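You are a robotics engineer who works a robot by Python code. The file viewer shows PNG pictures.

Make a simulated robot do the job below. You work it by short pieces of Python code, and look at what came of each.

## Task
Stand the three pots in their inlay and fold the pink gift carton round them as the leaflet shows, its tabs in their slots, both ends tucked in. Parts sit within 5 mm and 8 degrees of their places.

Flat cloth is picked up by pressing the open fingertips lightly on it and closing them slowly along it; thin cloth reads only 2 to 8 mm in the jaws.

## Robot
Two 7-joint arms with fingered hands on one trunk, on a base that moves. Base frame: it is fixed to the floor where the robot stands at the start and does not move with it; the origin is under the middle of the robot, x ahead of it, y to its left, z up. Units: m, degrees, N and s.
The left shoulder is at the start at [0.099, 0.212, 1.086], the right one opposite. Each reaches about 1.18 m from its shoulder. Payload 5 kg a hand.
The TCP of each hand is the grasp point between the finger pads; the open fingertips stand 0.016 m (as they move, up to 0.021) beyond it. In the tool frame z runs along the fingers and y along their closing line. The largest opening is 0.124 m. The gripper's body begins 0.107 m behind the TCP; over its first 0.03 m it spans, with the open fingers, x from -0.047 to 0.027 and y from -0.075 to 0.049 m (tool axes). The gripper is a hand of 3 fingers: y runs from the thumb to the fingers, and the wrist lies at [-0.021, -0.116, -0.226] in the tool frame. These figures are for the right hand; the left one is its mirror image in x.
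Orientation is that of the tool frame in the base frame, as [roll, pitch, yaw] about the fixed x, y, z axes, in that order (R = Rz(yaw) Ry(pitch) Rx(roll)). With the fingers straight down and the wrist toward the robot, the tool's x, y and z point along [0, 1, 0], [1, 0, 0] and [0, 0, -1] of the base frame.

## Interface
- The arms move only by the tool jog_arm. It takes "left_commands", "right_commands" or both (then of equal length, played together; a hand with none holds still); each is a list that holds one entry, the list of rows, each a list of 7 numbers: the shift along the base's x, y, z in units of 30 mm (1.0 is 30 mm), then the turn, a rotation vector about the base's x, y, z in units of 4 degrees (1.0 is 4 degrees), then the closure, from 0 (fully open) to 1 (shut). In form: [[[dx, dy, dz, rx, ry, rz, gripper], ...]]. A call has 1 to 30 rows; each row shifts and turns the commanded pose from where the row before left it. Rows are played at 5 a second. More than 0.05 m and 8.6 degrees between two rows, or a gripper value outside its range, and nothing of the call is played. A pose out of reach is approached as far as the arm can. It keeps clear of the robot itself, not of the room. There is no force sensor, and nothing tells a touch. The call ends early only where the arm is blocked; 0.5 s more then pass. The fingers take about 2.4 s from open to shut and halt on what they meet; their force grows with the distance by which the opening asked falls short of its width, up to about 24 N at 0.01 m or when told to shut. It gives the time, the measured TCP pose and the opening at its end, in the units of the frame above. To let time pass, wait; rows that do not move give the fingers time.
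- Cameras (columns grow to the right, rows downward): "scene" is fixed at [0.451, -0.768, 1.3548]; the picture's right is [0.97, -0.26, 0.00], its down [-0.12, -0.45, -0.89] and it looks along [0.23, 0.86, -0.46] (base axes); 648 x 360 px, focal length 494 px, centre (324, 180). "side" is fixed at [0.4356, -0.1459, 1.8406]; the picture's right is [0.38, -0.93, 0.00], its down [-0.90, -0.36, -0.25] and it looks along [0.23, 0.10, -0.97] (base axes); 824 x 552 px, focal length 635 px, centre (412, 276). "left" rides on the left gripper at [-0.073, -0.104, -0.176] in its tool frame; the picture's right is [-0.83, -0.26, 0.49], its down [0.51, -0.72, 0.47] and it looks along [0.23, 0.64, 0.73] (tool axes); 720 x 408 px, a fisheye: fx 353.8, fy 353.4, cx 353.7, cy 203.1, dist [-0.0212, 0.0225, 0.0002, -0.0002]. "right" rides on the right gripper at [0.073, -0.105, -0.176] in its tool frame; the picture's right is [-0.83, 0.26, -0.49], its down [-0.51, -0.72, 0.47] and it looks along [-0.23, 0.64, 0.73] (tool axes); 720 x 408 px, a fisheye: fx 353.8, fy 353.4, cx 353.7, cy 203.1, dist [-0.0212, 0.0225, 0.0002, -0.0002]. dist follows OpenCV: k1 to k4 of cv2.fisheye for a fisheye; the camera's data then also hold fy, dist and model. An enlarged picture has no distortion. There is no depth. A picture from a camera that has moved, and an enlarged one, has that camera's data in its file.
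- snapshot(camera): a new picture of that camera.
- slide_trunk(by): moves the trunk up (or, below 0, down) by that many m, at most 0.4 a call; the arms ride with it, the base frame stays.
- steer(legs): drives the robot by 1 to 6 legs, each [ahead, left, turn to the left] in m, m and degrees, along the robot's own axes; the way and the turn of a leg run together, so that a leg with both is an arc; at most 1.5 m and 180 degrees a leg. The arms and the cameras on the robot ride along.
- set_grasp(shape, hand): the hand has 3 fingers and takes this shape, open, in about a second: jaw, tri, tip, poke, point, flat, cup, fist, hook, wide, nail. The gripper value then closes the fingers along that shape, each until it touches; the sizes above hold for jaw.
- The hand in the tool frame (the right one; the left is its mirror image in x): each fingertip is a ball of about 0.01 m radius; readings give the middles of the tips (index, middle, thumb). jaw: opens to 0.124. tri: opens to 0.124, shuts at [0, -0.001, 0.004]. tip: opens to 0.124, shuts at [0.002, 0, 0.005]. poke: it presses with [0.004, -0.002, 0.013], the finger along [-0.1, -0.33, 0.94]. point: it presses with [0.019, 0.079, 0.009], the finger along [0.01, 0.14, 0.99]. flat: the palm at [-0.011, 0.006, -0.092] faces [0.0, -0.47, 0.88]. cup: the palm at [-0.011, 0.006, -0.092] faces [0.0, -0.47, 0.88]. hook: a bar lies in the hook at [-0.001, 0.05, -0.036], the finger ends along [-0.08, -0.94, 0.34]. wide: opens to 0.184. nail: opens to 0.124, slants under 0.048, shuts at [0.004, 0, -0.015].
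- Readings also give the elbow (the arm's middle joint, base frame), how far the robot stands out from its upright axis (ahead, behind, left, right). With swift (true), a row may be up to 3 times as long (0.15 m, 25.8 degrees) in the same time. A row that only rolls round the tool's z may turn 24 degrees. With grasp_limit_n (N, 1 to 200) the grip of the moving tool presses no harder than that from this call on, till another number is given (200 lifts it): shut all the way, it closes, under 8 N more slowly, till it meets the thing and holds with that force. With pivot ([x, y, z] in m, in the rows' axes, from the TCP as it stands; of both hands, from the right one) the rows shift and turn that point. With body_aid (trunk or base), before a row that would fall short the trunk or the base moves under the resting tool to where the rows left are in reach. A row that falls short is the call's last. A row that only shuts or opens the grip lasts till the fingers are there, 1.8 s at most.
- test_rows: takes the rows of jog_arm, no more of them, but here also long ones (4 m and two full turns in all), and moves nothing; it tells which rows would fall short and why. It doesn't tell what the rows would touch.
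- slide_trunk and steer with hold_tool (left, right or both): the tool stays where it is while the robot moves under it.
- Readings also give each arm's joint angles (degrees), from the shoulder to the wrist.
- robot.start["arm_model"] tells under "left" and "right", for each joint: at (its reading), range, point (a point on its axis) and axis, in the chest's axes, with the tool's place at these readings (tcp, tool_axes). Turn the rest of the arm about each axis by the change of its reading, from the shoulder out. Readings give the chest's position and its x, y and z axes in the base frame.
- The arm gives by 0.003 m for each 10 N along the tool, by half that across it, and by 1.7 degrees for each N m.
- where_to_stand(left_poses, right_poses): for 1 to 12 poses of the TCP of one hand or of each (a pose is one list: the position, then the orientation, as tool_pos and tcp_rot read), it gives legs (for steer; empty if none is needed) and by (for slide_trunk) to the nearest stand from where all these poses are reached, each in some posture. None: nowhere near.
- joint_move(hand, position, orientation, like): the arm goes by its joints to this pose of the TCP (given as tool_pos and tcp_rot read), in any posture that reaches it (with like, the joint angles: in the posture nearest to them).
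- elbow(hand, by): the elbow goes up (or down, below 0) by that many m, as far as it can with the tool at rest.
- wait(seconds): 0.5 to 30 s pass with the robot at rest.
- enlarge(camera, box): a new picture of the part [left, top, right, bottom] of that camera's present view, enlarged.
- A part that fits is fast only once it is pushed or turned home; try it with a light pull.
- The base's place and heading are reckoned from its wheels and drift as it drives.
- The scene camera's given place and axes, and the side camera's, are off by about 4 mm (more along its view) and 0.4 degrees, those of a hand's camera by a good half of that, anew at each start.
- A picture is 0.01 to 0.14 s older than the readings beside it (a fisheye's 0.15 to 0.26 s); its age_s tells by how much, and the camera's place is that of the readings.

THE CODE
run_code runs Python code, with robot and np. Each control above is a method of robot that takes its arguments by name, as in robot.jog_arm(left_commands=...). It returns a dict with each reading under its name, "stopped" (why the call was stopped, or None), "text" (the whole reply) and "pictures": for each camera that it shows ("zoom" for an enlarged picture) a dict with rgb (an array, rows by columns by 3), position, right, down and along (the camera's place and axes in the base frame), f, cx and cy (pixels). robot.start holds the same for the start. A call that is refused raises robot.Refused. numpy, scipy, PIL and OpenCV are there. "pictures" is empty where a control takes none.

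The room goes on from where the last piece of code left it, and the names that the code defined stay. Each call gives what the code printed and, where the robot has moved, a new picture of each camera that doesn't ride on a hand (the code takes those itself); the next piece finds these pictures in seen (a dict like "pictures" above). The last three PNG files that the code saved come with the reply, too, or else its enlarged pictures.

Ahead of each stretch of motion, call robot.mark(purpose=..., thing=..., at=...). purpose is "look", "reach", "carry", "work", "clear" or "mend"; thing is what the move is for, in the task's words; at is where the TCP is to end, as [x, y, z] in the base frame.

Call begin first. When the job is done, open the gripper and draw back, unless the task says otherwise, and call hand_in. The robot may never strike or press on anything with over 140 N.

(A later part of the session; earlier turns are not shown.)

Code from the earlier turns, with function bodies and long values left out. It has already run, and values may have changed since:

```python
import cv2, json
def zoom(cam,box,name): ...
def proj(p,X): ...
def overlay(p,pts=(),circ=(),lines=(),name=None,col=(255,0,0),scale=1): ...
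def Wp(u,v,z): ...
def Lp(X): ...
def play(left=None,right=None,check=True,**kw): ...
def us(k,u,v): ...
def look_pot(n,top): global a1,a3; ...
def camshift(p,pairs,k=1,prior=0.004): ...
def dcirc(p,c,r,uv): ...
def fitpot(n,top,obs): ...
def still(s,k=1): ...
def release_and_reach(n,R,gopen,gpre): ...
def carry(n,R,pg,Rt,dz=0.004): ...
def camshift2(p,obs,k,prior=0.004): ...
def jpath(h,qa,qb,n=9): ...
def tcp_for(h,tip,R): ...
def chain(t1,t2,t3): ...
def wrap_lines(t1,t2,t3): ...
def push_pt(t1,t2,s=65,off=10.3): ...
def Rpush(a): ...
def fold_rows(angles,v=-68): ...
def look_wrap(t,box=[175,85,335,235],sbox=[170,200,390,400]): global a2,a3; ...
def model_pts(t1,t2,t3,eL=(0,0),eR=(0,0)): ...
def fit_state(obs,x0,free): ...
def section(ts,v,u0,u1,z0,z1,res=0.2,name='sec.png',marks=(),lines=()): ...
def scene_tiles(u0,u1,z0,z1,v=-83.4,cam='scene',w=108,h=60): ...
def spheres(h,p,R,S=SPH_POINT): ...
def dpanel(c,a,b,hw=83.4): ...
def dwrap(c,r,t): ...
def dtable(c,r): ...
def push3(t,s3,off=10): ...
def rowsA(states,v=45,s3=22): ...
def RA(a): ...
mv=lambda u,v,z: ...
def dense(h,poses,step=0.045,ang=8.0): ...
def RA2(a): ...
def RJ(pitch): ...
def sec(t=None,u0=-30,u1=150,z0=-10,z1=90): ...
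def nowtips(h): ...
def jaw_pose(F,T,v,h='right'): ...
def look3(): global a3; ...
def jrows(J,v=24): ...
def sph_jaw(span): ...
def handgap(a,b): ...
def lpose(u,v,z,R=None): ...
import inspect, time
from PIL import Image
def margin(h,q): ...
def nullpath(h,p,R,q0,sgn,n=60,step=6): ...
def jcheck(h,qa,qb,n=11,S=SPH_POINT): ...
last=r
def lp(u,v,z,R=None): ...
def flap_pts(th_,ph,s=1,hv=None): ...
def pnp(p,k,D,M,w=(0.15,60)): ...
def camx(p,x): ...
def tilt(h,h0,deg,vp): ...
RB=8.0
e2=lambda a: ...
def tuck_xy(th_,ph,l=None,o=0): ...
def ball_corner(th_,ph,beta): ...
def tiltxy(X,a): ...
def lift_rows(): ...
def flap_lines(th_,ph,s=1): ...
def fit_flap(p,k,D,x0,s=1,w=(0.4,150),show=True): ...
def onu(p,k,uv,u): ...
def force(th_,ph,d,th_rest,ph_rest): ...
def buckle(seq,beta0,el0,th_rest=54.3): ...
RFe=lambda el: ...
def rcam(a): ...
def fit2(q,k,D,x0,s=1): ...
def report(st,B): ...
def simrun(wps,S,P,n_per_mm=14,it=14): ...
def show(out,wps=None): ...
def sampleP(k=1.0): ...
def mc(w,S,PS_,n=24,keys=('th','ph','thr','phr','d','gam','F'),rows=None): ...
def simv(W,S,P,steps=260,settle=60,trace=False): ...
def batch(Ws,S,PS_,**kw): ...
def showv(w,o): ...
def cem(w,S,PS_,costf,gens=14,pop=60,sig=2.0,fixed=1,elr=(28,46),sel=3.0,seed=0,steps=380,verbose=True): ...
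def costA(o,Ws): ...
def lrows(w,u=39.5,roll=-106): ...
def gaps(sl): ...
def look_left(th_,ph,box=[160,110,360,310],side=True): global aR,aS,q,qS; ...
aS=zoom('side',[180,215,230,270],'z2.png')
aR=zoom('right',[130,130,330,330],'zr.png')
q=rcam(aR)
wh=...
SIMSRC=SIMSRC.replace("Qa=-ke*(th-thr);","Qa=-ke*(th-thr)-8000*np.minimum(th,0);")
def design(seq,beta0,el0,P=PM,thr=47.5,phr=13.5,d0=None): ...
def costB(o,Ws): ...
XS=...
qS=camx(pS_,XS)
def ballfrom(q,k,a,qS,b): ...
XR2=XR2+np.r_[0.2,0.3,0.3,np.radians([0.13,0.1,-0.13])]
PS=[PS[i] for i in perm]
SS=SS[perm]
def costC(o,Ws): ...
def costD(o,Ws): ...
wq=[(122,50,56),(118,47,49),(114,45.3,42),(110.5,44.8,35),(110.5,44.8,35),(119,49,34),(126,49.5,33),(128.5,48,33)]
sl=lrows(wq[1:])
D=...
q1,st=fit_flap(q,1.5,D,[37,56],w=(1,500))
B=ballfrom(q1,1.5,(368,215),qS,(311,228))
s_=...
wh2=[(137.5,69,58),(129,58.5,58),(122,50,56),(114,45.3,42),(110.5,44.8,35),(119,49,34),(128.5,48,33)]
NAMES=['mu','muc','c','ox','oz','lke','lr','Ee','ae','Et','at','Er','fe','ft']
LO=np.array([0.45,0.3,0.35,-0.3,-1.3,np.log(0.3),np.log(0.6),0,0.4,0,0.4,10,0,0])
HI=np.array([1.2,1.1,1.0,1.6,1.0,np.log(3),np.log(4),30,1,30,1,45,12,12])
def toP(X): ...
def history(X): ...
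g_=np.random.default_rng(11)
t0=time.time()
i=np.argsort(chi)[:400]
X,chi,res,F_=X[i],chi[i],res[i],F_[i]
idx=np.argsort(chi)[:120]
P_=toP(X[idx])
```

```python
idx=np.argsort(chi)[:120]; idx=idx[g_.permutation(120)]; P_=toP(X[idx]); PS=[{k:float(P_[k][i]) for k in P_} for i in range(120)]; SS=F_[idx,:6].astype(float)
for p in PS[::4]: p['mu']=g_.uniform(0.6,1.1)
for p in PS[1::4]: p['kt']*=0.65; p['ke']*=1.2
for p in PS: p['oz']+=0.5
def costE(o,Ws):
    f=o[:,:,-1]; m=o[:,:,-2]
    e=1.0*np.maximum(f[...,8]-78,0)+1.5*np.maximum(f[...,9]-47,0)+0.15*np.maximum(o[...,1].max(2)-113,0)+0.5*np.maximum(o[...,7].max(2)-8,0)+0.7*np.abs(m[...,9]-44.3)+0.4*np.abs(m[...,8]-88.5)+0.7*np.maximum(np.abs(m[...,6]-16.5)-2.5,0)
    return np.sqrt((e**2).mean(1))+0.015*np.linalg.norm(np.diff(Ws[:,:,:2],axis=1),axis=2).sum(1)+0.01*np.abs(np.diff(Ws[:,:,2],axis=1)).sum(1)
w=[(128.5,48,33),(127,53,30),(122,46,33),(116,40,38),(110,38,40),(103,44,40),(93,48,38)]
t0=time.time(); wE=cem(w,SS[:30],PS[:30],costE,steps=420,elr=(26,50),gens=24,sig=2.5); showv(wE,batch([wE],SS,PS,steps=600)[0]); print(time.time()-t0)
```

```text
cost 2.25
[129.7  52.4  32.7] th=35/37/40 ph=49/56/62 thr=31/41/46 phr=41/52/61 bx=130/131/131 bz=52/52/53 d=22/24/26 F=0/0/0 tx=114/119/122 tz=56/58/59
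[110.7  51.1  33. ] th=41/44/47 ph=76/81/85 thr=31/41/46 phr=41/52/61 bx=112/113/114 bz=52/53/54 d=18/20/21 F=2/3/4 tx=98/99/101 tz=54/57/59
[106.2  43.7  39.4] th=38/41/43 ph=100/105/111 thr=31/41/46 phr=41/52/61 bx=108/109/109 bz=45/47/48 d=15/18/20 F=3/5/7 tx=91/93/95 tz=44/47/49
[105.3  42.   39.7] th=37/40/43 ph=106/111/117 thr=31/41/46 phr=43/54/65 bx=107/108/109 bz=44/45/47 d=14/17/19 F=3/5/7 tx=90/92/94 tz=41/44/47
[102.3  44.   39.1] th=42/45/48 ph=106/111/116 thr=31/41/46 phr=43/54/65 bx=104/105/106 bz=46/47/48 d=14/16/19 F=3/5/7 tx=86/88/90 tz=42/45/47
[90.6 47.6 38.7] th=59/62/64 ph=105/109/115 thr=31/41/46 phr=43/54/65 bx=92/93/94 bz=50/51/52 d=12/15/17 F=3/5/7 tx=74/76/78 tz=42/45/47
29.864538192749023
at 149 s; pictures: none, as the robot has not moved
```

```python
w=[(128.5,48,33),(130,60,42),(125,62,50),(122,46,48),(122,33,36),(112,38,30),(101,46,28),(91,48,28)]
t0=time.time(); wF=cem(w,SS[:30],PS[:30],costE,steps=450,elr=(26,52),gens=24,sig=2.5); showv(wF,batch([wF],SS,PS,steps=600)[0]); print(time.time()-t0)
```

```text
cost 2.94
[128.6  56.9  47.1] th=35/37/40 ph=49/56/62 thr=31/41/46 phr=41/52/61 bx=129/130/130 bz=56/57/58 d=26/29/31 F=0/0/0 tx=114/119/121 tz=56/58/59
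[131.6  59.2  49.8] th=35/37/41 ph=49/56/62 thr=31/41/46 phr=41/52/61 bx=132/133/133 bz=58/59/60 d=27/31/33 F=0/0/0 tx=113/119/122 tz=56/58/60
[107.5  47.4  40.1] th=36/41/44 ph=91/97/101 thr=31/41/46 phr=41/52/61 bx=109/110/111 bz=49/50/51 d=17/20/24 F=2/4/5 tx=95/96/99 tz=48/50/53
[113.5  37.3  38.2] th=22/26/30 ph=107/111/116 thr=31/41/46 phr=43/54/64 bx=115/116/117 bz=39/40/41 d=17/20/24 F=2/4/7 tx=100/103/105 tz=38/41/44
[110.9  39.8  36. ] th=27/31/35 ph=107/111/115 thr=31/41/46 phr=43/54/65 bx=113/114/114 bz=41/42/43 d=16/19/23 F=2/4/6 tx=97/99/102 tz=40/42/45
[101.8  44.3  29.6] th=41/46/49 ph=106/111/115 thr=31/41/46 phr=43/54/65 bx=103/104/105 bz=46/47/48 d=13/16/20 F=3/4/7 tx=86/88/91 tz=42/45/47
[90.  48.2 29. ] th=57/62/66 ph=105/108/114 thr=31/41/46 phr=43/54/65 bx=92/92/93 bz=50/51/52 d=11/15/18 F=3/4/7 tx=73/75/79 tz=42/45/47
43.94438433647156
at 149 s; pictures: none, as the robot has not moved
```

```python
wq=[(128.5,48,33),(129.3,52.5,33),(120,52,33),(110.7,50.8,34),(106.3,44,39),(102.8,44,39)]
showv(wq,batch([wq],SS,PS,steps=500)[0])
sl=lrows(wq[1:]); print(gaps(sl))
robot.mark(purpose='work',thing="tuck in the yellow end of the gift carton",at=[float(x) for x in sl[-1][0]])
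play(left=still(sl))
OFF=np.array([-2,-3]); look_left(45,111,box=[160,130,340,310])
```

```text
[129.3  52.5  33. ] th=35/37/39 ph=49/56/62 thr=31/41/46 phr=41/52/61 bx=129/130/131 bz=52/52/53 d=22/24/26 F=0/0/0 tx=115/119/122 tz=56/58/59
[120  52  33] th=37/40/46 ph=53/65/71 thr=31/41/46 phr=41/52/61 bx=121/122/122 bz=52/53/54 d=19/21/24 F=1/1/2 tx=109/111/112 tz=56/59/63
[110.7  50.8  34. ] th=41/45/56 ph=56/81/86 thr=31/41/46 phr=41/52/61 bx=112/113/114 bz=52/53/54 d=13/19/21 F=2/3/4 tx=97/99/100 tz=54/57/66
[106.3  44.   39. ] th=38/42/64 ph=56/104/109 thr=31/41/46 phr=41/52/61 bx=108/109/110 bz=46/47/49 d=3/17/19 F=3/5/7 tx=89/93/95 tz=45/47/67
[102.8  44.   39. ] th=42/45/71 ph=52/108/115 thr=31/41/46 phr=42/53/63 bx=104/105/106 bz=45/47/49 d=-0/16/19 F=2/5/8 tx=82/89/91 tz=43/46/68
[(84.3, (17, 18)), (75.6, (17, 18)), (64.3, (17, 18)), (46.2, (17, 18)), (43.3, (17, 18))]
left [0.5126, 0.2323, 0.9119] [-163.2, 49.1, 124.7] gap 0.0 err mm [0.3 1.7 3.8] deg [ 0.1 -1.5  0.7] q [55.6, 46.2, -65.0, 136.1, 14.0, -62.3, 119.7]
right [0.6076, 0.1712, 0.904] [176.3, 0.0, 100.7] gap 0.0736 err mm [0.4 0.2 1.2] deg [ 0.  -0.1 -0.3] q [58.7, 44.4, -51.7, 129.3, 22.8, -87.0, 58.2]
t 150.7 stopped None
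ball cmd [ 39.5 102.8  44. ] read [ 38.7 102.1  50.5]
at 151 s; pictures: scene, side, zr.png, z2.png
```

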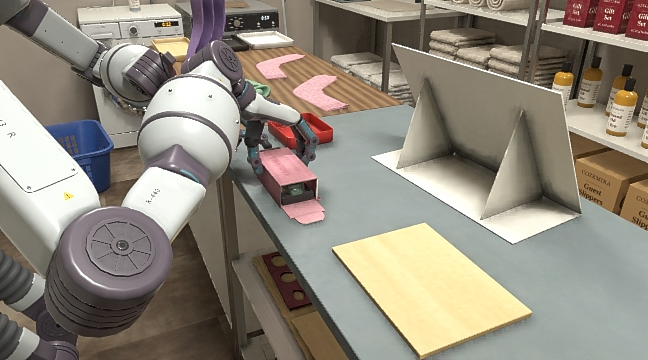

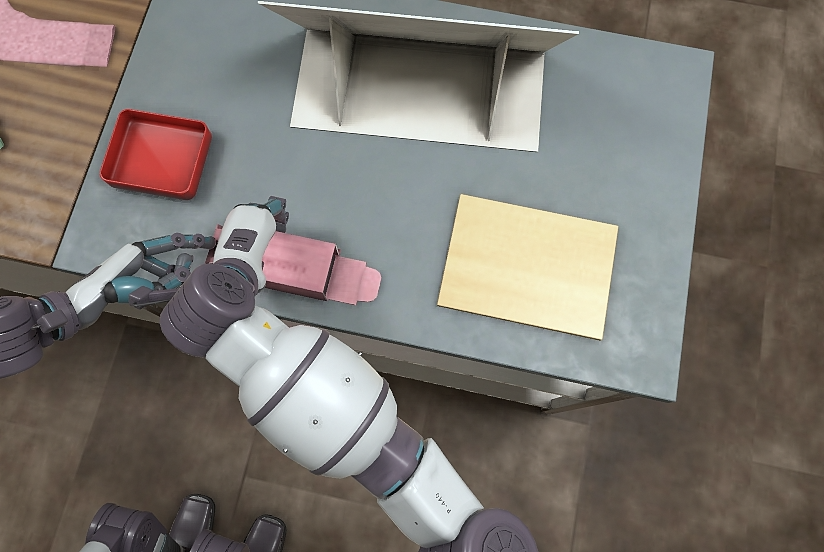

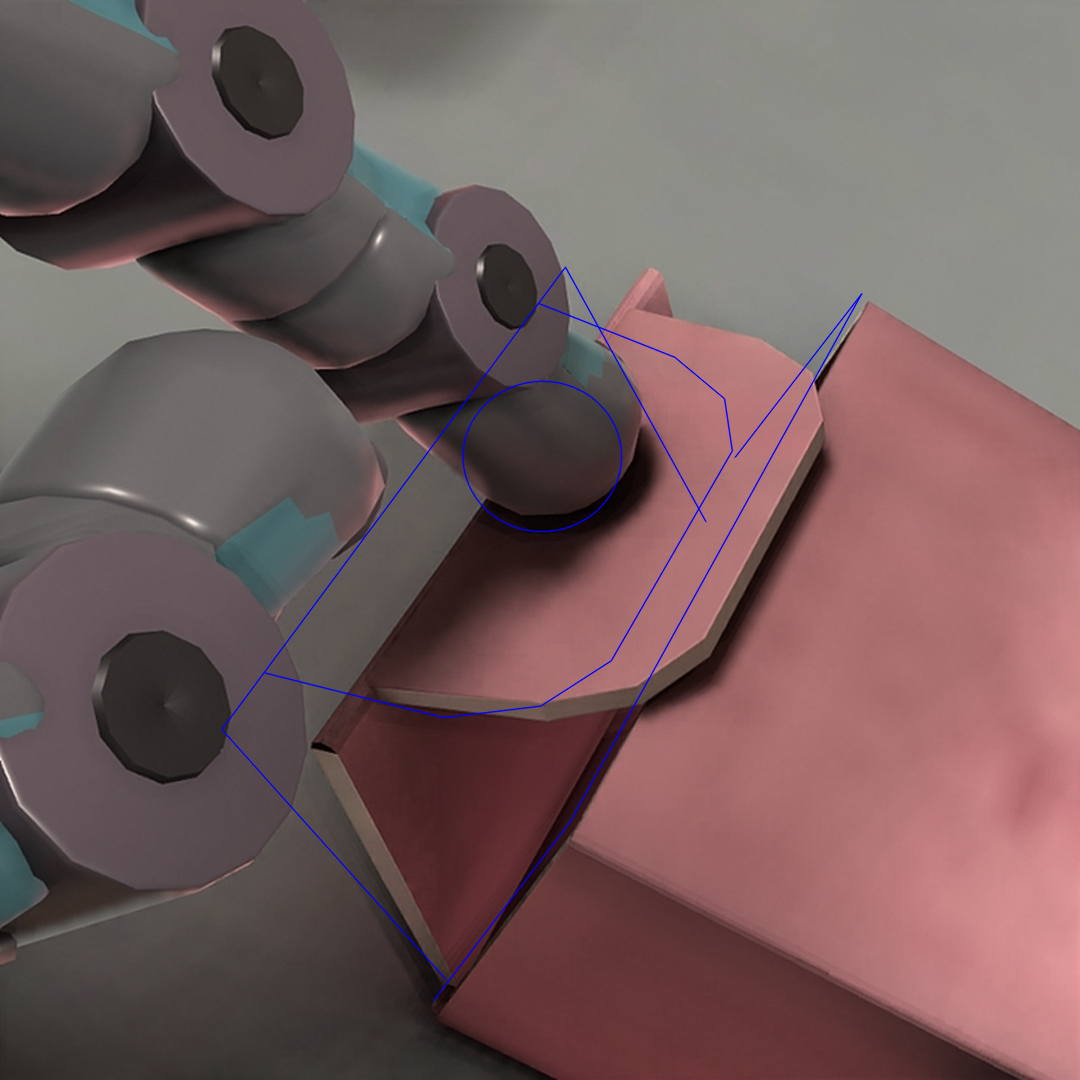

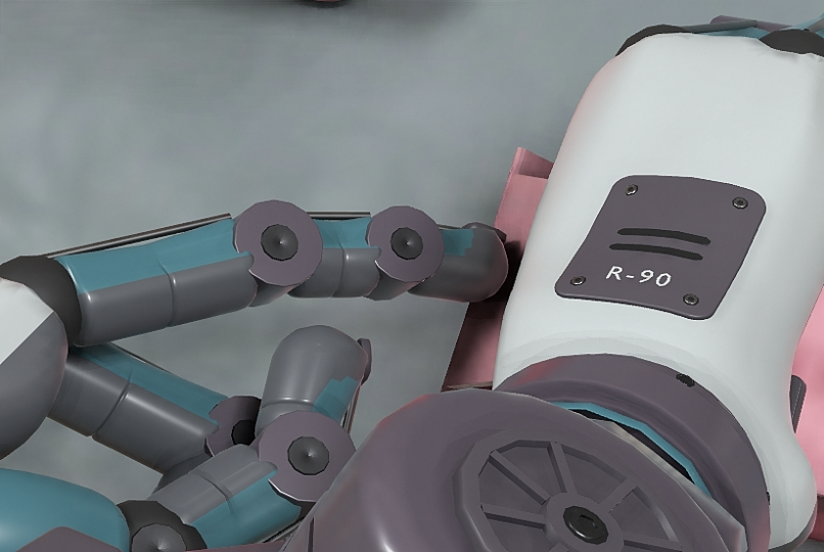

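```python
D=dict(C3=(868,303),c1=(438,1006),ff=(653,272),fn=(324,748),t1o=(758,338),t2o=(813,375),t3o=(822,421),t4o=(705,641),t4=(713,656),t5o=(638,685),t5=(646,701),t6o=(543,707),t6=(548,721))
q1,st=fit_flap(q,1.5,D,[59,90],w=(0.7,300))
M=flap_pts(*st); print(us(1,*proj(qS,Wp(*M['ff']))[0]))
XS2=pnp(qS,1,dict(ff=(520,149)),M,w=(np.array([0.1,0.1,30]),1e4)); qS2=camx(qS,XS2)
B=ballfrom(q1,1.5,(506,286),qS2,(406,243)); report(st,B); print(last['left_fingertips'][0])
overlay(q1,lines=flap_lines(*st),circ=[(Wp(*B),RB/1000)],name='zr.png',scale=1.5,col=(0,0,255))
im=sec(u0=-30,u1=130)
```

```text
cam [-0.3  1.  -0.6] [-0.04 -0.18  0.08] theta,phi [59.  89.2] tip [81.5 55.1] crease [107.4  39. ] res {'C3': 3.4, 'c1': 0.7, 'ff': 3.4, 'fn': 1.8, 't1o': 2.1, 't2o': 1.0, 't3o': 1.6, 't4o': 2.9, 't4': 1.6, 't5o': 2.0, 't5': 2.6, 't6o': 1.9, 't6': 1.2}
(np.float64(518.1484877273745), np.float64(150.34132159587682))
pnp [-0.4  0.4  0. ] [0. 0. 0.] res 0.0
dip [ 36.7 116.   70.9] [0.1, 0.1] ball [ 37.5 106.5  50.2] true-cmd [-2.   3.7  6.2]
ball [ 37.5 106.5  50.2] d 6.7 off 7.8
fulcrum d 25.9 off 1.4
[-0.02, 0.0781, -0.0004]
at 151 s; pictures: zr.png, sec.png
```

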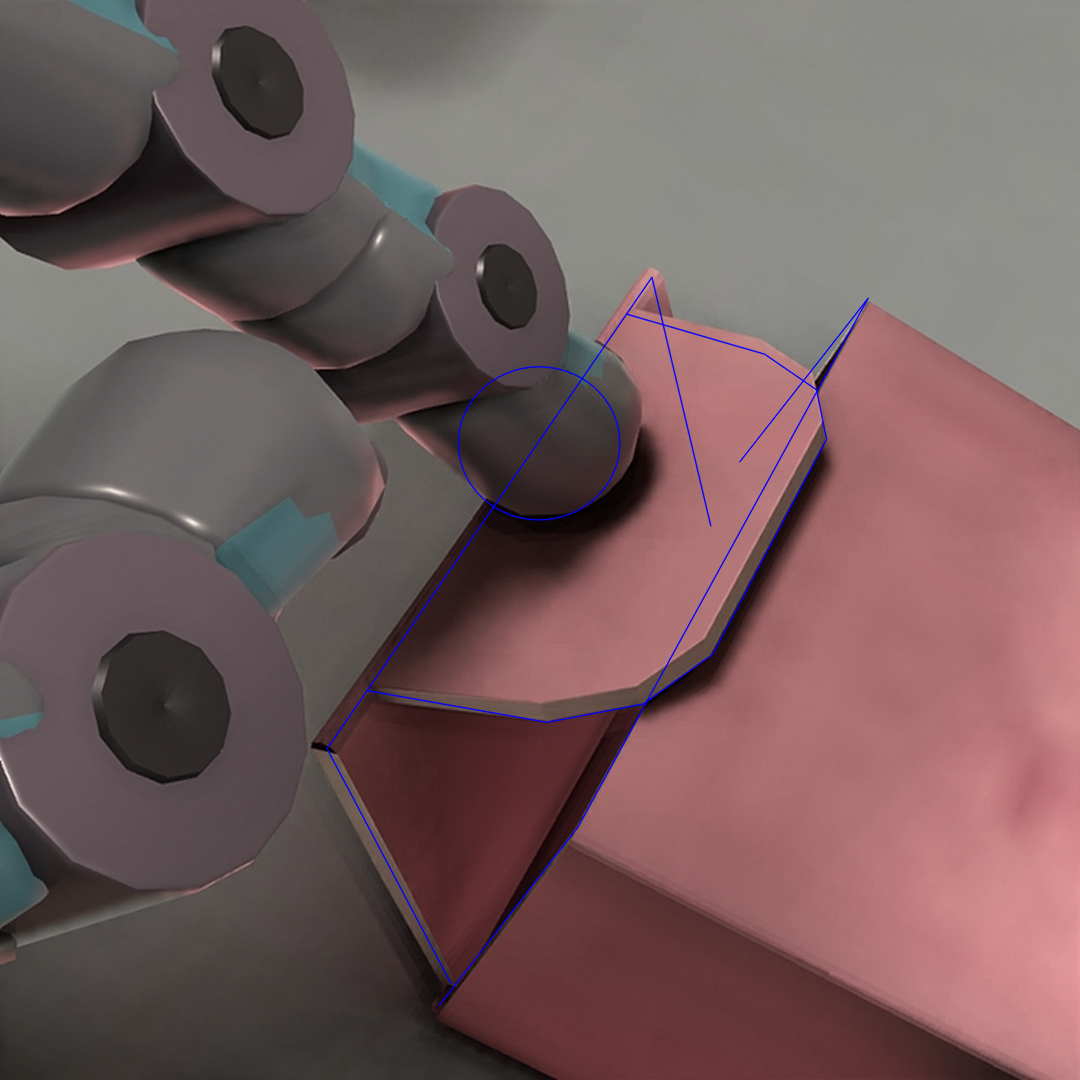

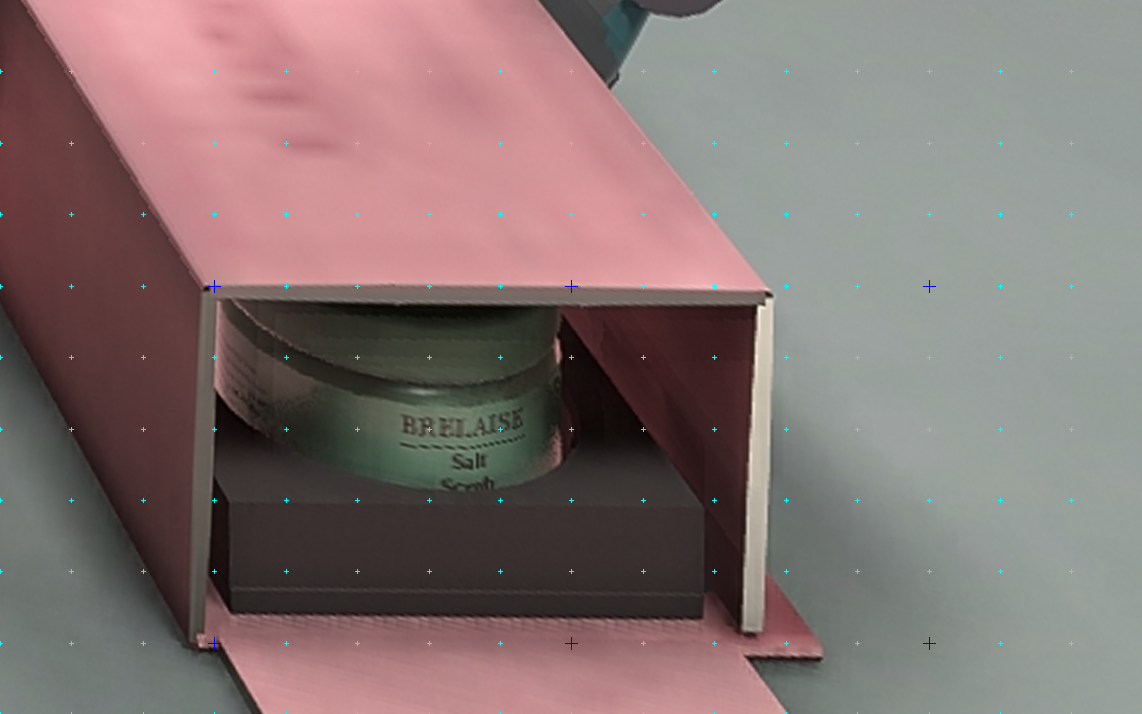

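```python
LO[0]=0.25
wh3=wh2+[(129.3,52.5,33),(120,52,33),(110.7,50.8,34),(106.3,44,39),(102.8,44,39)]
def history(X):
    P=toP(X); N=len(X); S=np.zeros((N,6)); S[:,0]=47;S[:,1]=7;S[:,2]=np.maximum(0,P['ae']*(45-P['Ee']));S[:,4]=139.8;S[:,5]=56.5
    O=simv(np.tile(np.array(wh,float),(N,1,1)),S,P,steps=340,settle=80)
    thr=O[:,-1,2]; phr=O[:,-1,3]; S=np.c_[np.full(N,45.6),np.full(N,16.9),45.6-P['fe'],16.9-P['ft'],np.full(N,138.5),np.full(N,69)]
    O2=simv(np.tile(np.array(wh3,float),(N,1,1)),S,P,steps=380,settle=250)
    res=np.stack([(O[:,0,1]-7.2)/3,(O[:,3,0]-72.3)/1.3,(O[:,3,1]-5.2)/3,(O[:,9,0]-87.7)/1,(O[:,9,1]-11)/3.5,(O[:,9,4]-91.2)/1,(O[:,9,5]-63.3)/1.2,(O[:,9,7]-5.7)/1.5,(phr+P['ft']-16.9)/3,(thr+P['fe']-45.6)/1.5,(O2[:,1,0]-19.6)/1.2,(O2[:,1,1]-86.5)/2,(O2[:,1,7]-1.5)/1.5,(O2[:,5,0]-37.2)/1.5,(O2[:,5,1]-58.5)/2.5,
      (O2[:,-1,0]-59)/1.2,(O2[:,-1,1]-89.2)/2,(O2[:,-1,4]-106.5)/0.8,(O2[:,-1,5]-50.2)/0.8,(O2[:,-1,7]-11)/2.5],1)
    return np.nan_to_num((res**2).sum(1),nan=1e9),res,O2[:,-1]
X=np.tile(X,(10,1)); X=np.clip(X+0.08*(HI-LO)*g_.standard_normal(X.shape),LO,HI); X[:,0]=g_.uniform(0.28,0.7,len(X))
t0=time.time(); chi,res,F_=history(X); i=np.argsort(chi)[:500]; X,chi,res,F_=X[i],chi[i],res[i],F_[i]
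def demc(n):
    for it in range(n):
        top=np.argsort(chi)[:200]; a_,b_=top[g_.integers(0,200,(2,len(X)))]; base=np.where((chi>np.median(chi))[:,None],X[top[g_.integers(0,200,len(X))]],X)
        Y=np.clip(base+g_.choice([0.1,0.3],len(X))[:,None]*(X[a_]-X[b_]),LO,HI); c2,r2,f2=history(Y); acc=np.log(g_.random(len(X)))<(chi-c2)/2
        X[acc],chi[acc],res[acc],F_[acc]=Y[acc],c2[acc],r2[acc],f2[acc]
    print(np.percentile(chi,[0,25,50,75]).round(1)); idx=np.argsort(chi)[:120]; P_=toP(X[idx])
    for k in P_: print(k,np.percentile(P_[k],[5,25,50,75,95]).round(2))
    print(res[idx].mean(0).round(1)); print(np.percentile(F_[idx],[5,50,95],axis=0).round(1))
demc(12); print(time.time()-t0)
```

```text
[13.  15.9 16.8 17.7]
mu [0.41 0.46 0.47 0.49 0.51]
muc [0.56 0.83 0.98 1.05 1.1 ]
c [0.61 0.67 0.71 0.8  0.98]
ox [-0.05  0.33  0.6   0.69  0.8 ]
oz [-1.16 -0.54 -0.1   0.2   0.35]
Ee [ 4.98 15.33 23.63 26.31 29.09]
ae [0.43 0.57 0.65 0.68 0.71]
Et [25.77 27.55 28.53 29.47 29.93]
at [0.56 0.61 0.62 0.64 0.67]
Er [24.68 29.79 33.04 35.11 40.5 ]
fe [ 2.6   3.72  4.8   6.18 10.42]
ft [7.04 7.96 8.62 9.04 9.48]
ke [0.31 0.34 0.37 0.45 0.57]
kt [1.14 1.26 1.34 1.45 1.68]
[ 0.4 -0.4  1.  -0.3  1.8 -0.4 -1.  -1.1  0.5  0.4  1.  -1.1  1.3  0.4 -0.1 -0.6 -0.3 -0.8 -0.6 -0.9]
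[[ 57.4  87.   35.2  45.4 105.7  49.5   6.8   7.8  81.8  54.7]
 [ 58.2  88.5  40.8  49.  105.9  49.7   7.7   8.8  82.4  55.4]
 [ 59.2  90.1  43.   53.1 106.1  50.    8.5   9.8  83.2  56. ]]
64.68724083900452
at 151 s; pictures: none, as the robot has not moved
```

```python
def post(n=120,spread=True):
    idx=np.argsort(chi)[:n]; idx=idx[g_.permutation(n)]; P_=toP(X[idx]); PS=[{k:float(P_[k][i]) for k in P_} for i in range(n)]; return PS,F_[idx,:6].astype(float)
PS,SS=post()
for p in PS[::2]: p['mu']=g_.uniform(0.36,0.6); p['muc']=g_.uniform(0.4,1.0); p['ke']*=g_.uniform(0.8,2.0); p['kt']*=g_.uniform(0.9,1.2)
def costF(o,Ws):
    f=o[:,:,-1]; m=o[:,:,-2]
    e=1.0*np.maximum(f[...,8]-77,0)+1.5*np.maximum(f[...,9]-47,0)+0.15*np.maximum(o[...,1].max(2)-113,0)+0.4*np.maximum(o[...,7].max(2)-10,0)+0.7*np.abs(m[...,9]-44.3)+0.4*np.abs(m[...,8]-88.5)
    return np.sqrt((e**2).mean(1))+0.015*np.linalg.norm(np.diff(Ws[:,:,:2],axis=1),axis=2).sum(1)+0.01*np.abs(np.diff(Ws[:,:,2],axis=1)).sum(1)
w=[(102.8,44,39),(109,40,44),(109,34,46),(100,40,46)]
showv(w,batch([w],SS,PS,steps=600)[0])
t0=time.time(); wF=cem(w,SS[:30],PS[:30],costF,steps=500,elr=(30,50),gens=20,sig=2.5); showv(wF,batch([wF],SS,PS,steps=700)[0]); print(time.time()-t0)
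print(gaps(lrows(wF)))
```

```text
[109  40  44] th=47/48/49 ph=92/95/97 thr=35/41/43 phr=45/49/53 bx=112/113/113 bz=45/45/46 d=8/9/10 F=8/9/10 tx=90/91/92 tz=51/52/53
[109  34  46] th=40/41/42 ph=106/111/114 thr=35/41/43 phr=45/52/55 bx=114/115/115 bz=40/41/41 d=7/8/9 F=10/12/13 tx=90/92/93 tz=43/44/46
[100  40  46] th=55/57/58 ph=107/111/115 thr=35/41/43 phr=46/52/55 bx=104/104/105 bz=47/47/47 d=5/7/8 F=10/11/13 tx=78/79/81 tz=43/45/47
cost 2.12
[105.8  37.5  50. ] th=47/48/49 ph=103/106/110 thr=35/41/43 phr=45/50/53 bx=110/110/111 bz=44/44/45 d=7/8/9 F=10/11/13 tx=86/87/88 tz=45/47/49
[106.8  35.9  50. ] th=44/45/46 ph=106/111/115 thr=35/41/43 phr=45/52/55 bx=112/112/112 bz=42/42/43 d=7/8/9 F=10/11/13 tx=87/89/90 tz=43/45/47
[97.  42.3 49.9] th=60/62/63 ph=106/109/113 thr=35/41/43 phr=46/52/55 bx=100/100/101 bz=48/49/49 d=5/7/8 F=9/10/12 tx=75/76/77 tz=43/45/47
18.151756048202515
[(43.3, (17, 18)), (18.1, (17, 18)), (18.1, (17, 18)), (15.0, (17, 18))]
at 151 s; pictures: none, as the robot has not moved
```

```python
wq=[(102.8,44,39),(106,42,42),(108,39,44),(108,35.5,46)]
showv(wq,batch([wq],SS,PS,steps=600)[0])
sl=lrows(wq[1:]); print(gaps(sl))
robot.mark(purpose='work',thing="tuck in the yellow end of the gift carton",at=[float(x) for x in sl[-1][0]])
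play(left=still(sl))
XR2=XR2+np.r_[-0.3,1.0,-0.6,np.radians([-0.04,-0.18,0.08])]
OFF=np.array([-5,-6.5]); look_left(43,109,box=[160,130,340,310]); qS=camx(qS,XS2)
```

```text
[106  42  42] th=52/53/54 ph=89/92/94 thr=35/41/43 phr=45/49/53 bx=109/109/110 bz=47/48/48 d=7/8/9 F=8/9/10 tx=86/87/88 tz=53/54/55
[108  39  44] th=47/48/49 ph=95/98/101 thr=35/41/43 phr=45/49/53 bx=112/112/113 bz=44/45/45 d=7/8/9 F=8/10/11 tx=88/89/91 tz=49/51/52
[108.   35.5  46. ] th=43/44/45 ph=104/108/112 thr=35/41/43 phr=45/50/53 bx=113/113/114 bz=42/42/43 d=7/8/9 F=10/11/13 tx=89/90/92 tz=44/46/48
[(38.0, (17, 18)), (33.9, (17, 18)), (28.0, (17, 18))]
left [0.5133, 0.2394, 0.9018] [-166.8, 42.3, 122.8] gap 0.1191 err mm [2.  4.  2.5] deg [ 0.3 -1.3  1.2] q [58.4, 44.3, -66.7, 136.2, 15.2, -71.0, 116.9]
right [0.608, 0.1707, 0.9043] [176.3, 0.0, 100.6] gap 0.0736 err mm [ 0.8 -0.3  1.5] deg [ 0.  -0.1 -0.4] q [58.7, 44.4, -51.6, 129.4, 22.8, -87.1, 58.3]
t 152.2 stopped None
ball cmd [ 39.5 108.   35.5] read [ 40.4 112.8  39.1]
at 153 s; pictures: scene, side, zr.png, z2.png
```

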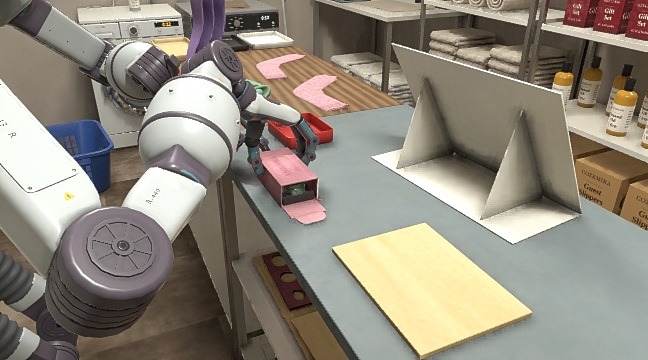

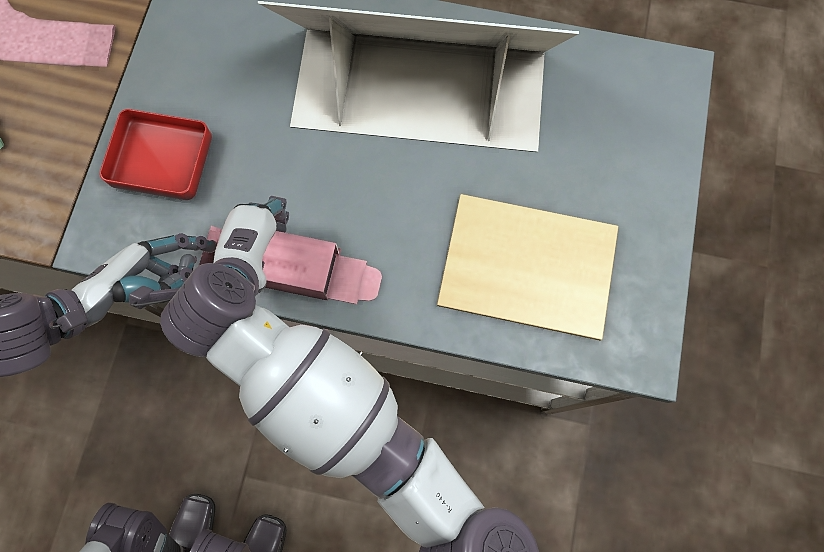

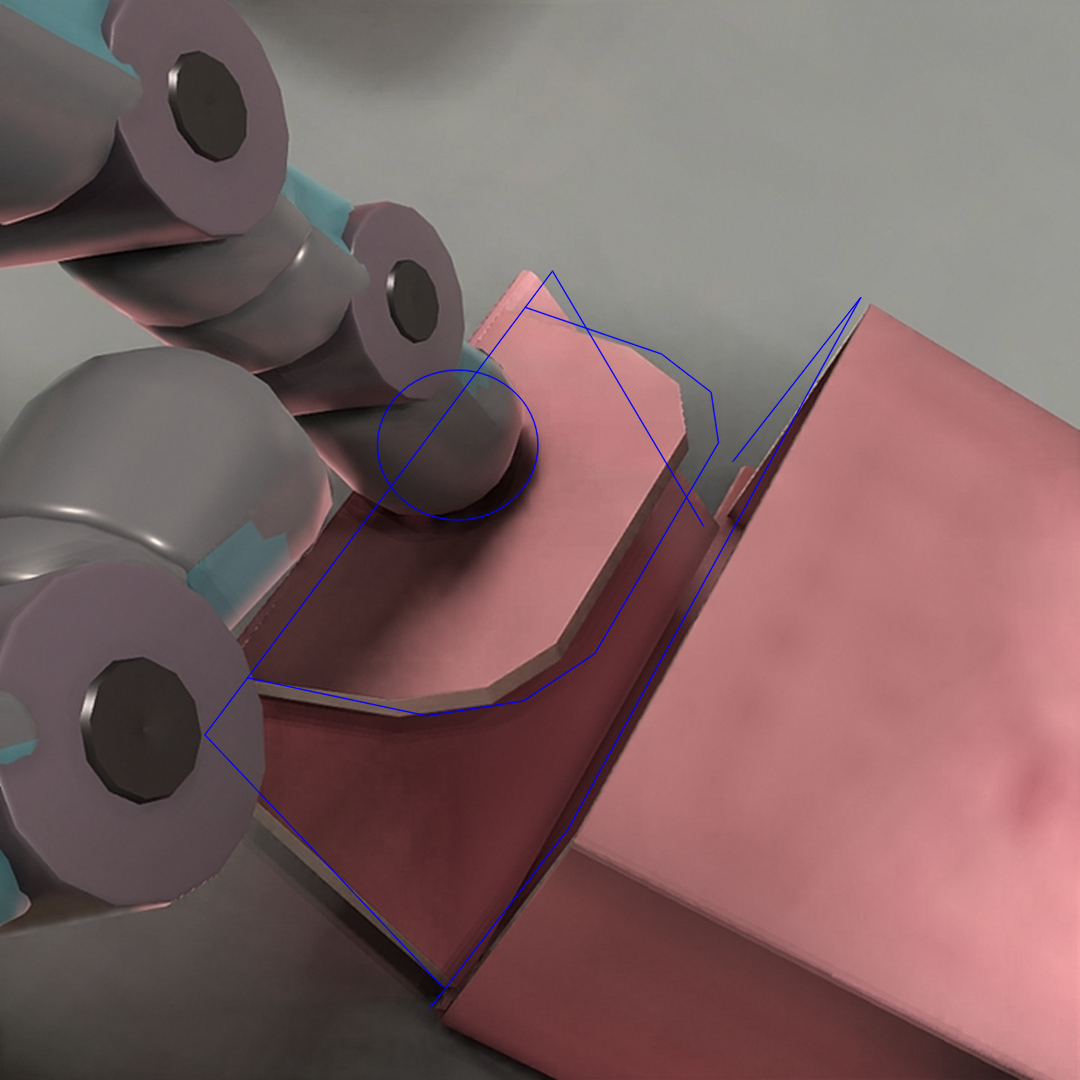

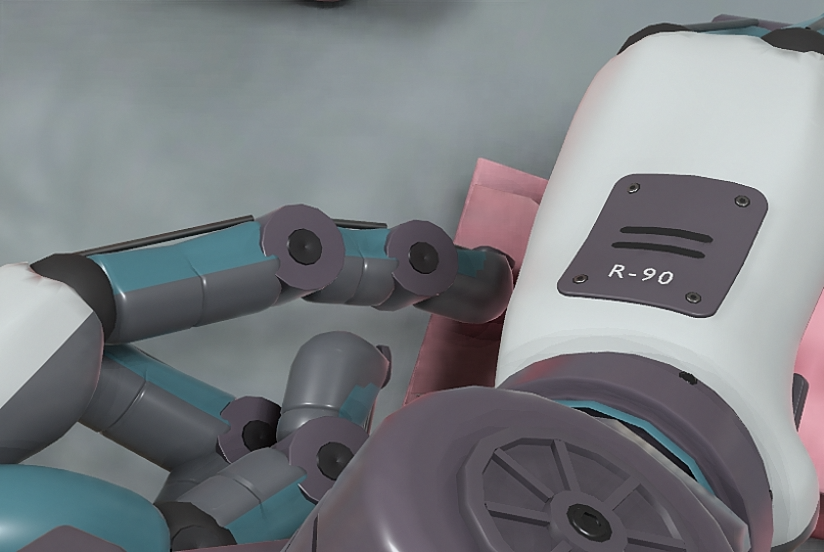

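```python
D=dict(C3=(871,305),c1=(441,1012),far=(744,466),ff=(529,274),t1o=(630,346),t2o=(679,384),t3o=(686,434),t4o=(555,644),t4=(562,658),t5o=(489,687),t5=(496,702),t6o=(396,701),t6=(402,717))
q1,st=fit_flap(q,1.5,D,[37,110],w=(0.7,300))
M=flap_pts(*st)
XS2=pnp(qS,1,dict(ff=(480,160)),M,w=(np.array([0.1,0.1,30]),1e4)); qS2=camx(qS,XS2)
B=ballfrom(q1,1.5,(413,300),qS2,(422,257)); report(st,B); print(last['left_fingertips'][0])
overlay(q1,lines=flap_lines(*st),circ=[(Wp(*B),RB/1000)],name='zr.png',scale=1.5,col=(0,0,255))
```

```text
cam [-0.9  1.2  0.5] [-0.01 -0.06  0.14] theta,phi [ 35.8 115.5] tip [94.1 41.3] crease [120.9  26.6] res {'C3': 1.3, 'c1': 2.1, 'far': 1.4, 'ff': 4.6, 't1o': 1.3, 't2o': 0.9, 't3o': 0.6, 't4o': 3.7, 't4': 1.9, 't5o': 0.8, 't5': 1.8, 't6o': 3.2, 't6': 2.9}
pnp [ 1.5 -0.7  0. ] [-0. -0. -0.] res 0.1
dip [ 42.2 122.4  51. ] [3.9, 3.9] ball [ 43.  115.5  29.3] true-cmd [ 3.5  7.5 -6.2]
ball [ 43.  115.5  29.3] d 6.0 off -1.5
fulcrum d 43.8 off -4.4
[-0.017, 0.0787, -0.0015]
at 153 s; pictures: zr.png
```

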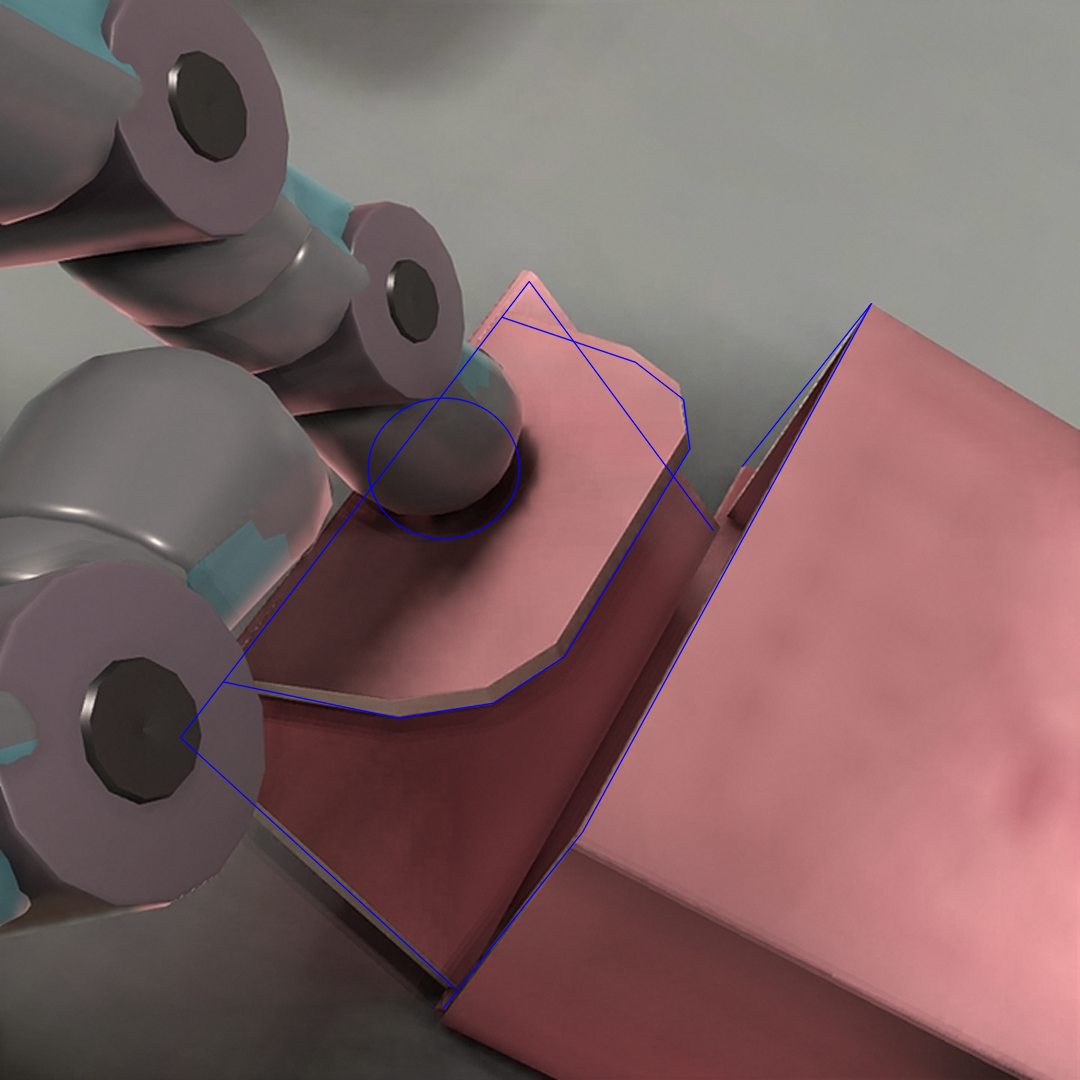

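```python
a1=zoom('right',[160,130,340,310],'z3.png'); a2=zoom('side',[150,200,250,290],'z2.png')
Image.fromarray(cv2.resize(a1['rgb'],None,fx=1.5,fy=1.5,interpolation=cv2.INTER_CUBIC)).save('z3.png')
print(np.abs(a1['rgb'].astype(int)-aR['rgb']).mean(),np.abs(a2['rgb'].astype(int)-aS['rgb']).mean(),a1.get('age_s'),aR.get('age_s'))
print(Lp(nowtips('left')))
```

```text
14.855592206790124 0.7996319649641199 0.194 0.193
[[ 34.9055 104.5326  36.0212]
 [-55.4234 158.7332  79.0212]
 [ -0.2739 117.4714  69.0212]]
at 153 s; pictures: scene, side, z2.png, z3.png
```

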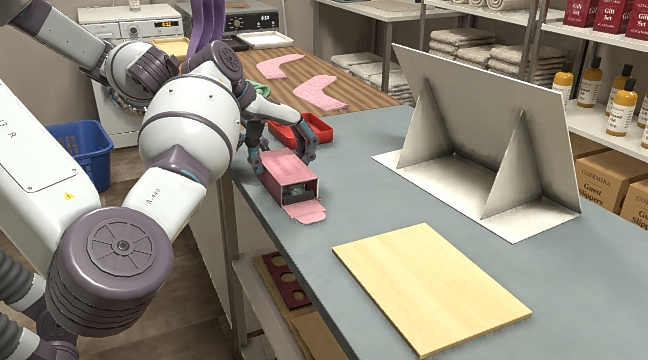

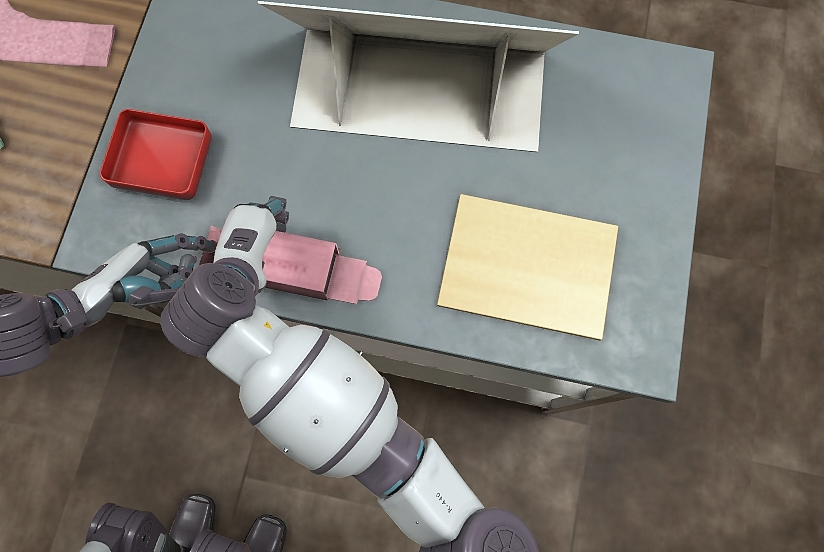

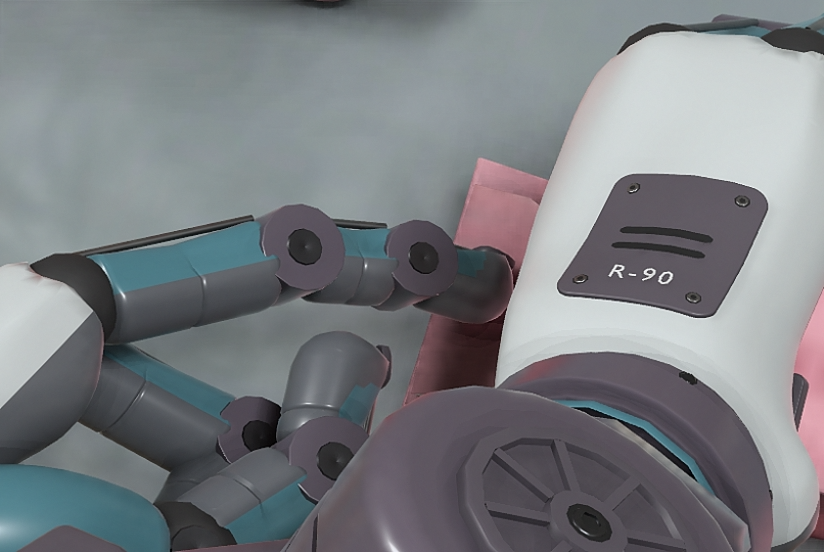

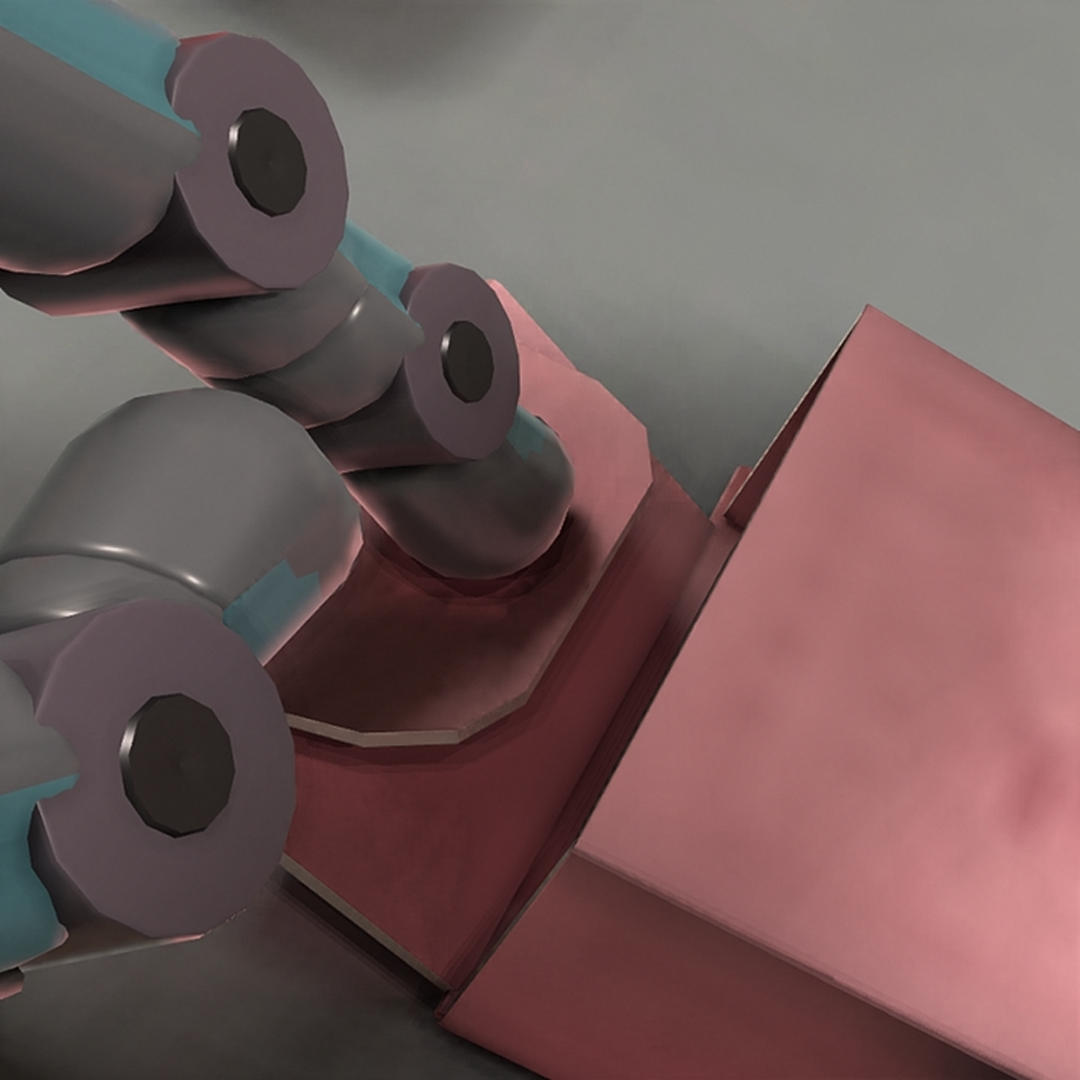

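```python
aR=a1; q=rcam(aR)
D=dict(C3=(868,305),c1=(440,1016),far=(739,467),ff=(491,283),t1o=(598,381),t2o=(646,428),t3o=(652,479),t4o=(527,691),t5o=(459,730),t5=(462,743),t6o=(363,733),t6=(367,748))
q1,st=fit_flap(q,1.5,D,[27,128],w=(0.7,300))
M=flap_pts(*st)
XS2=pnp(qS,1,dict(ff=(480,160)),M,w=(np.array([0.1,0.1,30]),1e4)); qS2=camx(qS,XS2)
B=ballfrom(q1,1.5,(467,361),qS2,(422,257)); report(st,B)
overlay(q1,lines=flap_lines(*st),circ=[(Wp(*B),RB/1000)],name='zr.png',scale=1.5,col=(0,0,255))
```

```text
cam [ 0.   2.  -0.4] [-0.02 -0.1  -0.46] theta,phi [ 29.1 134.9] tip [94.4 30.5] crease [123.7  22.2] res {'C3': 0.8, 'c1': 1.4, 'far': 0.5, 'ff': 6.0, 't1o': 1.1, 't2o': 0.9, 't3o': 2.0, 't4o': 2.0, 't5o': 0.6, 't5': 2.4, 't6o': 2.1, 't6': 2.7}
pnp [0.2 0.4 0. ] [ 0. -0.  0.] res 0.0
dip [ 37.5 117.   57.6] [0.0, 0.0] ball [ 38.3 110.   35.9] true-cmd [-1.2  2.   0.4]
ball [ 38.3 110.   35.9] d 17.0 off 8.2
fulcrum d 46.0 off -17.5
at 153 s; pictures: zr.png
```

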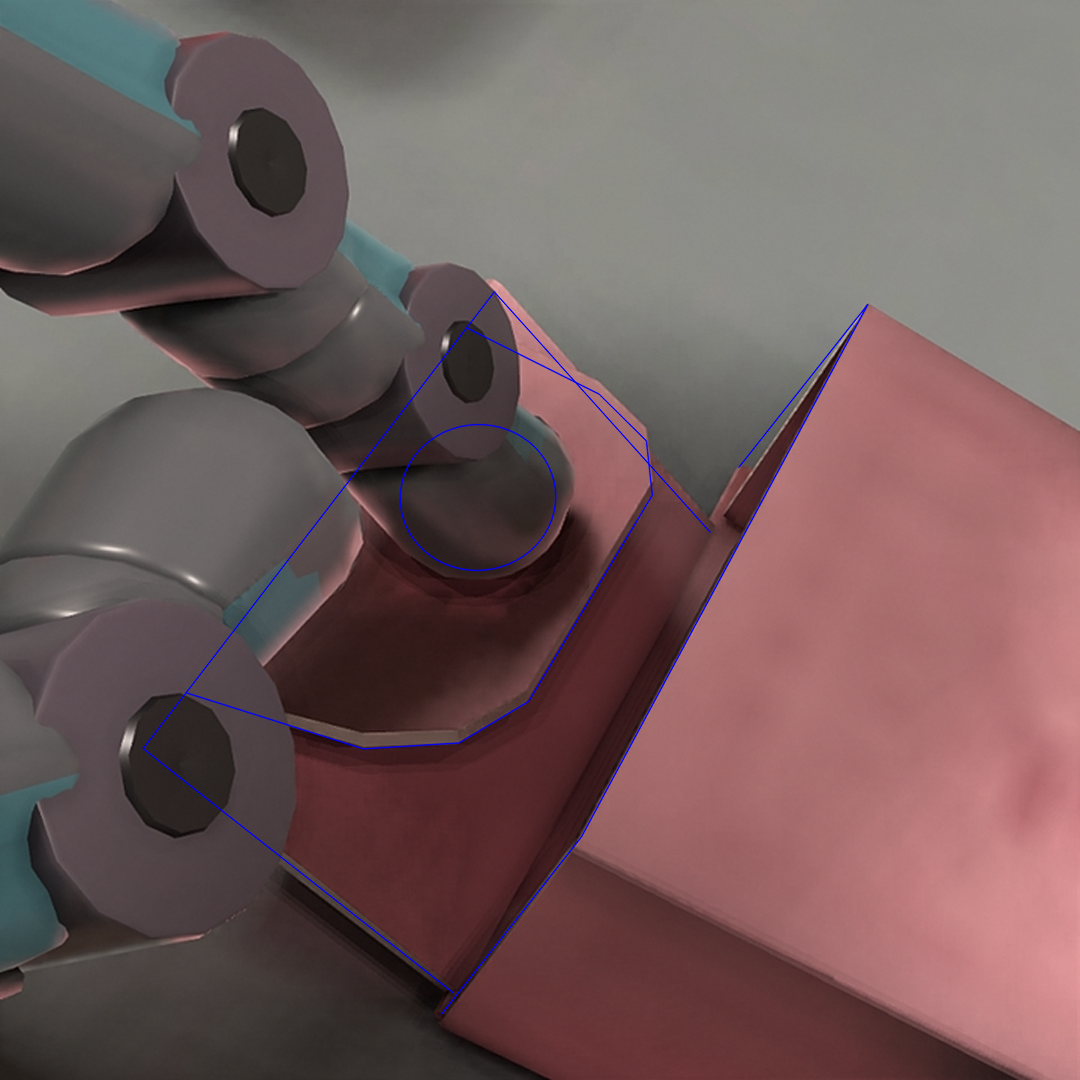

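```python
XR2=XR2+np.r_[0,2.0,-0.4,np.radians([-0.02,-0.1,-0.46])]; XS=XS+XS2+np.r_[-0.4,0.4,0,0,0,0]
wq=[(108,35.5,46),(106.8,40.3,44),(103.5,44.5,42),(101.5,46,41)]
sl=lrows(wq[1:]); print(gaps(sl))
robot.mark(purpose='work',thing="tuck in the yellow end of the gift carton",at=[float(x) for x in sl[-1][0]])
play(left=still(sl,2))
OFF=np.array([-1.5,-0.8]); look_left(45,114,box=[160,130,340,310])
```

```text
[(33.3, (17, 18)), (36.7, (17, 18)), (37.9, (17, 18))]
left [0.5131, 0.2308, 0.9107] [-162.7, 46.3, 124.5] gap 0.0001 err mm [0.6 1.6 0.7] deg [ 0.3 -0.   0.1] q [58.0, 45.6, -65.9, 136.1, 16.8, -65.3, 118.6]
right [0.6079, 0.1715, 0.9041] [176.3, -0.1, 101.0] gap 0.0736 err mm [0.7 0.5 1.3] deg [ 0.1 -0.1  0. ] q [58.9, 44.4, -51.6, 129.5, 23.0, -87.1, 58.1]
t 154.8 stopped None
ball cmd [ 39.5 101.5  46. ] read [37.3 99.7 46.8]
at 155 s; pictures: scene, side, zr.png, z2.png
```

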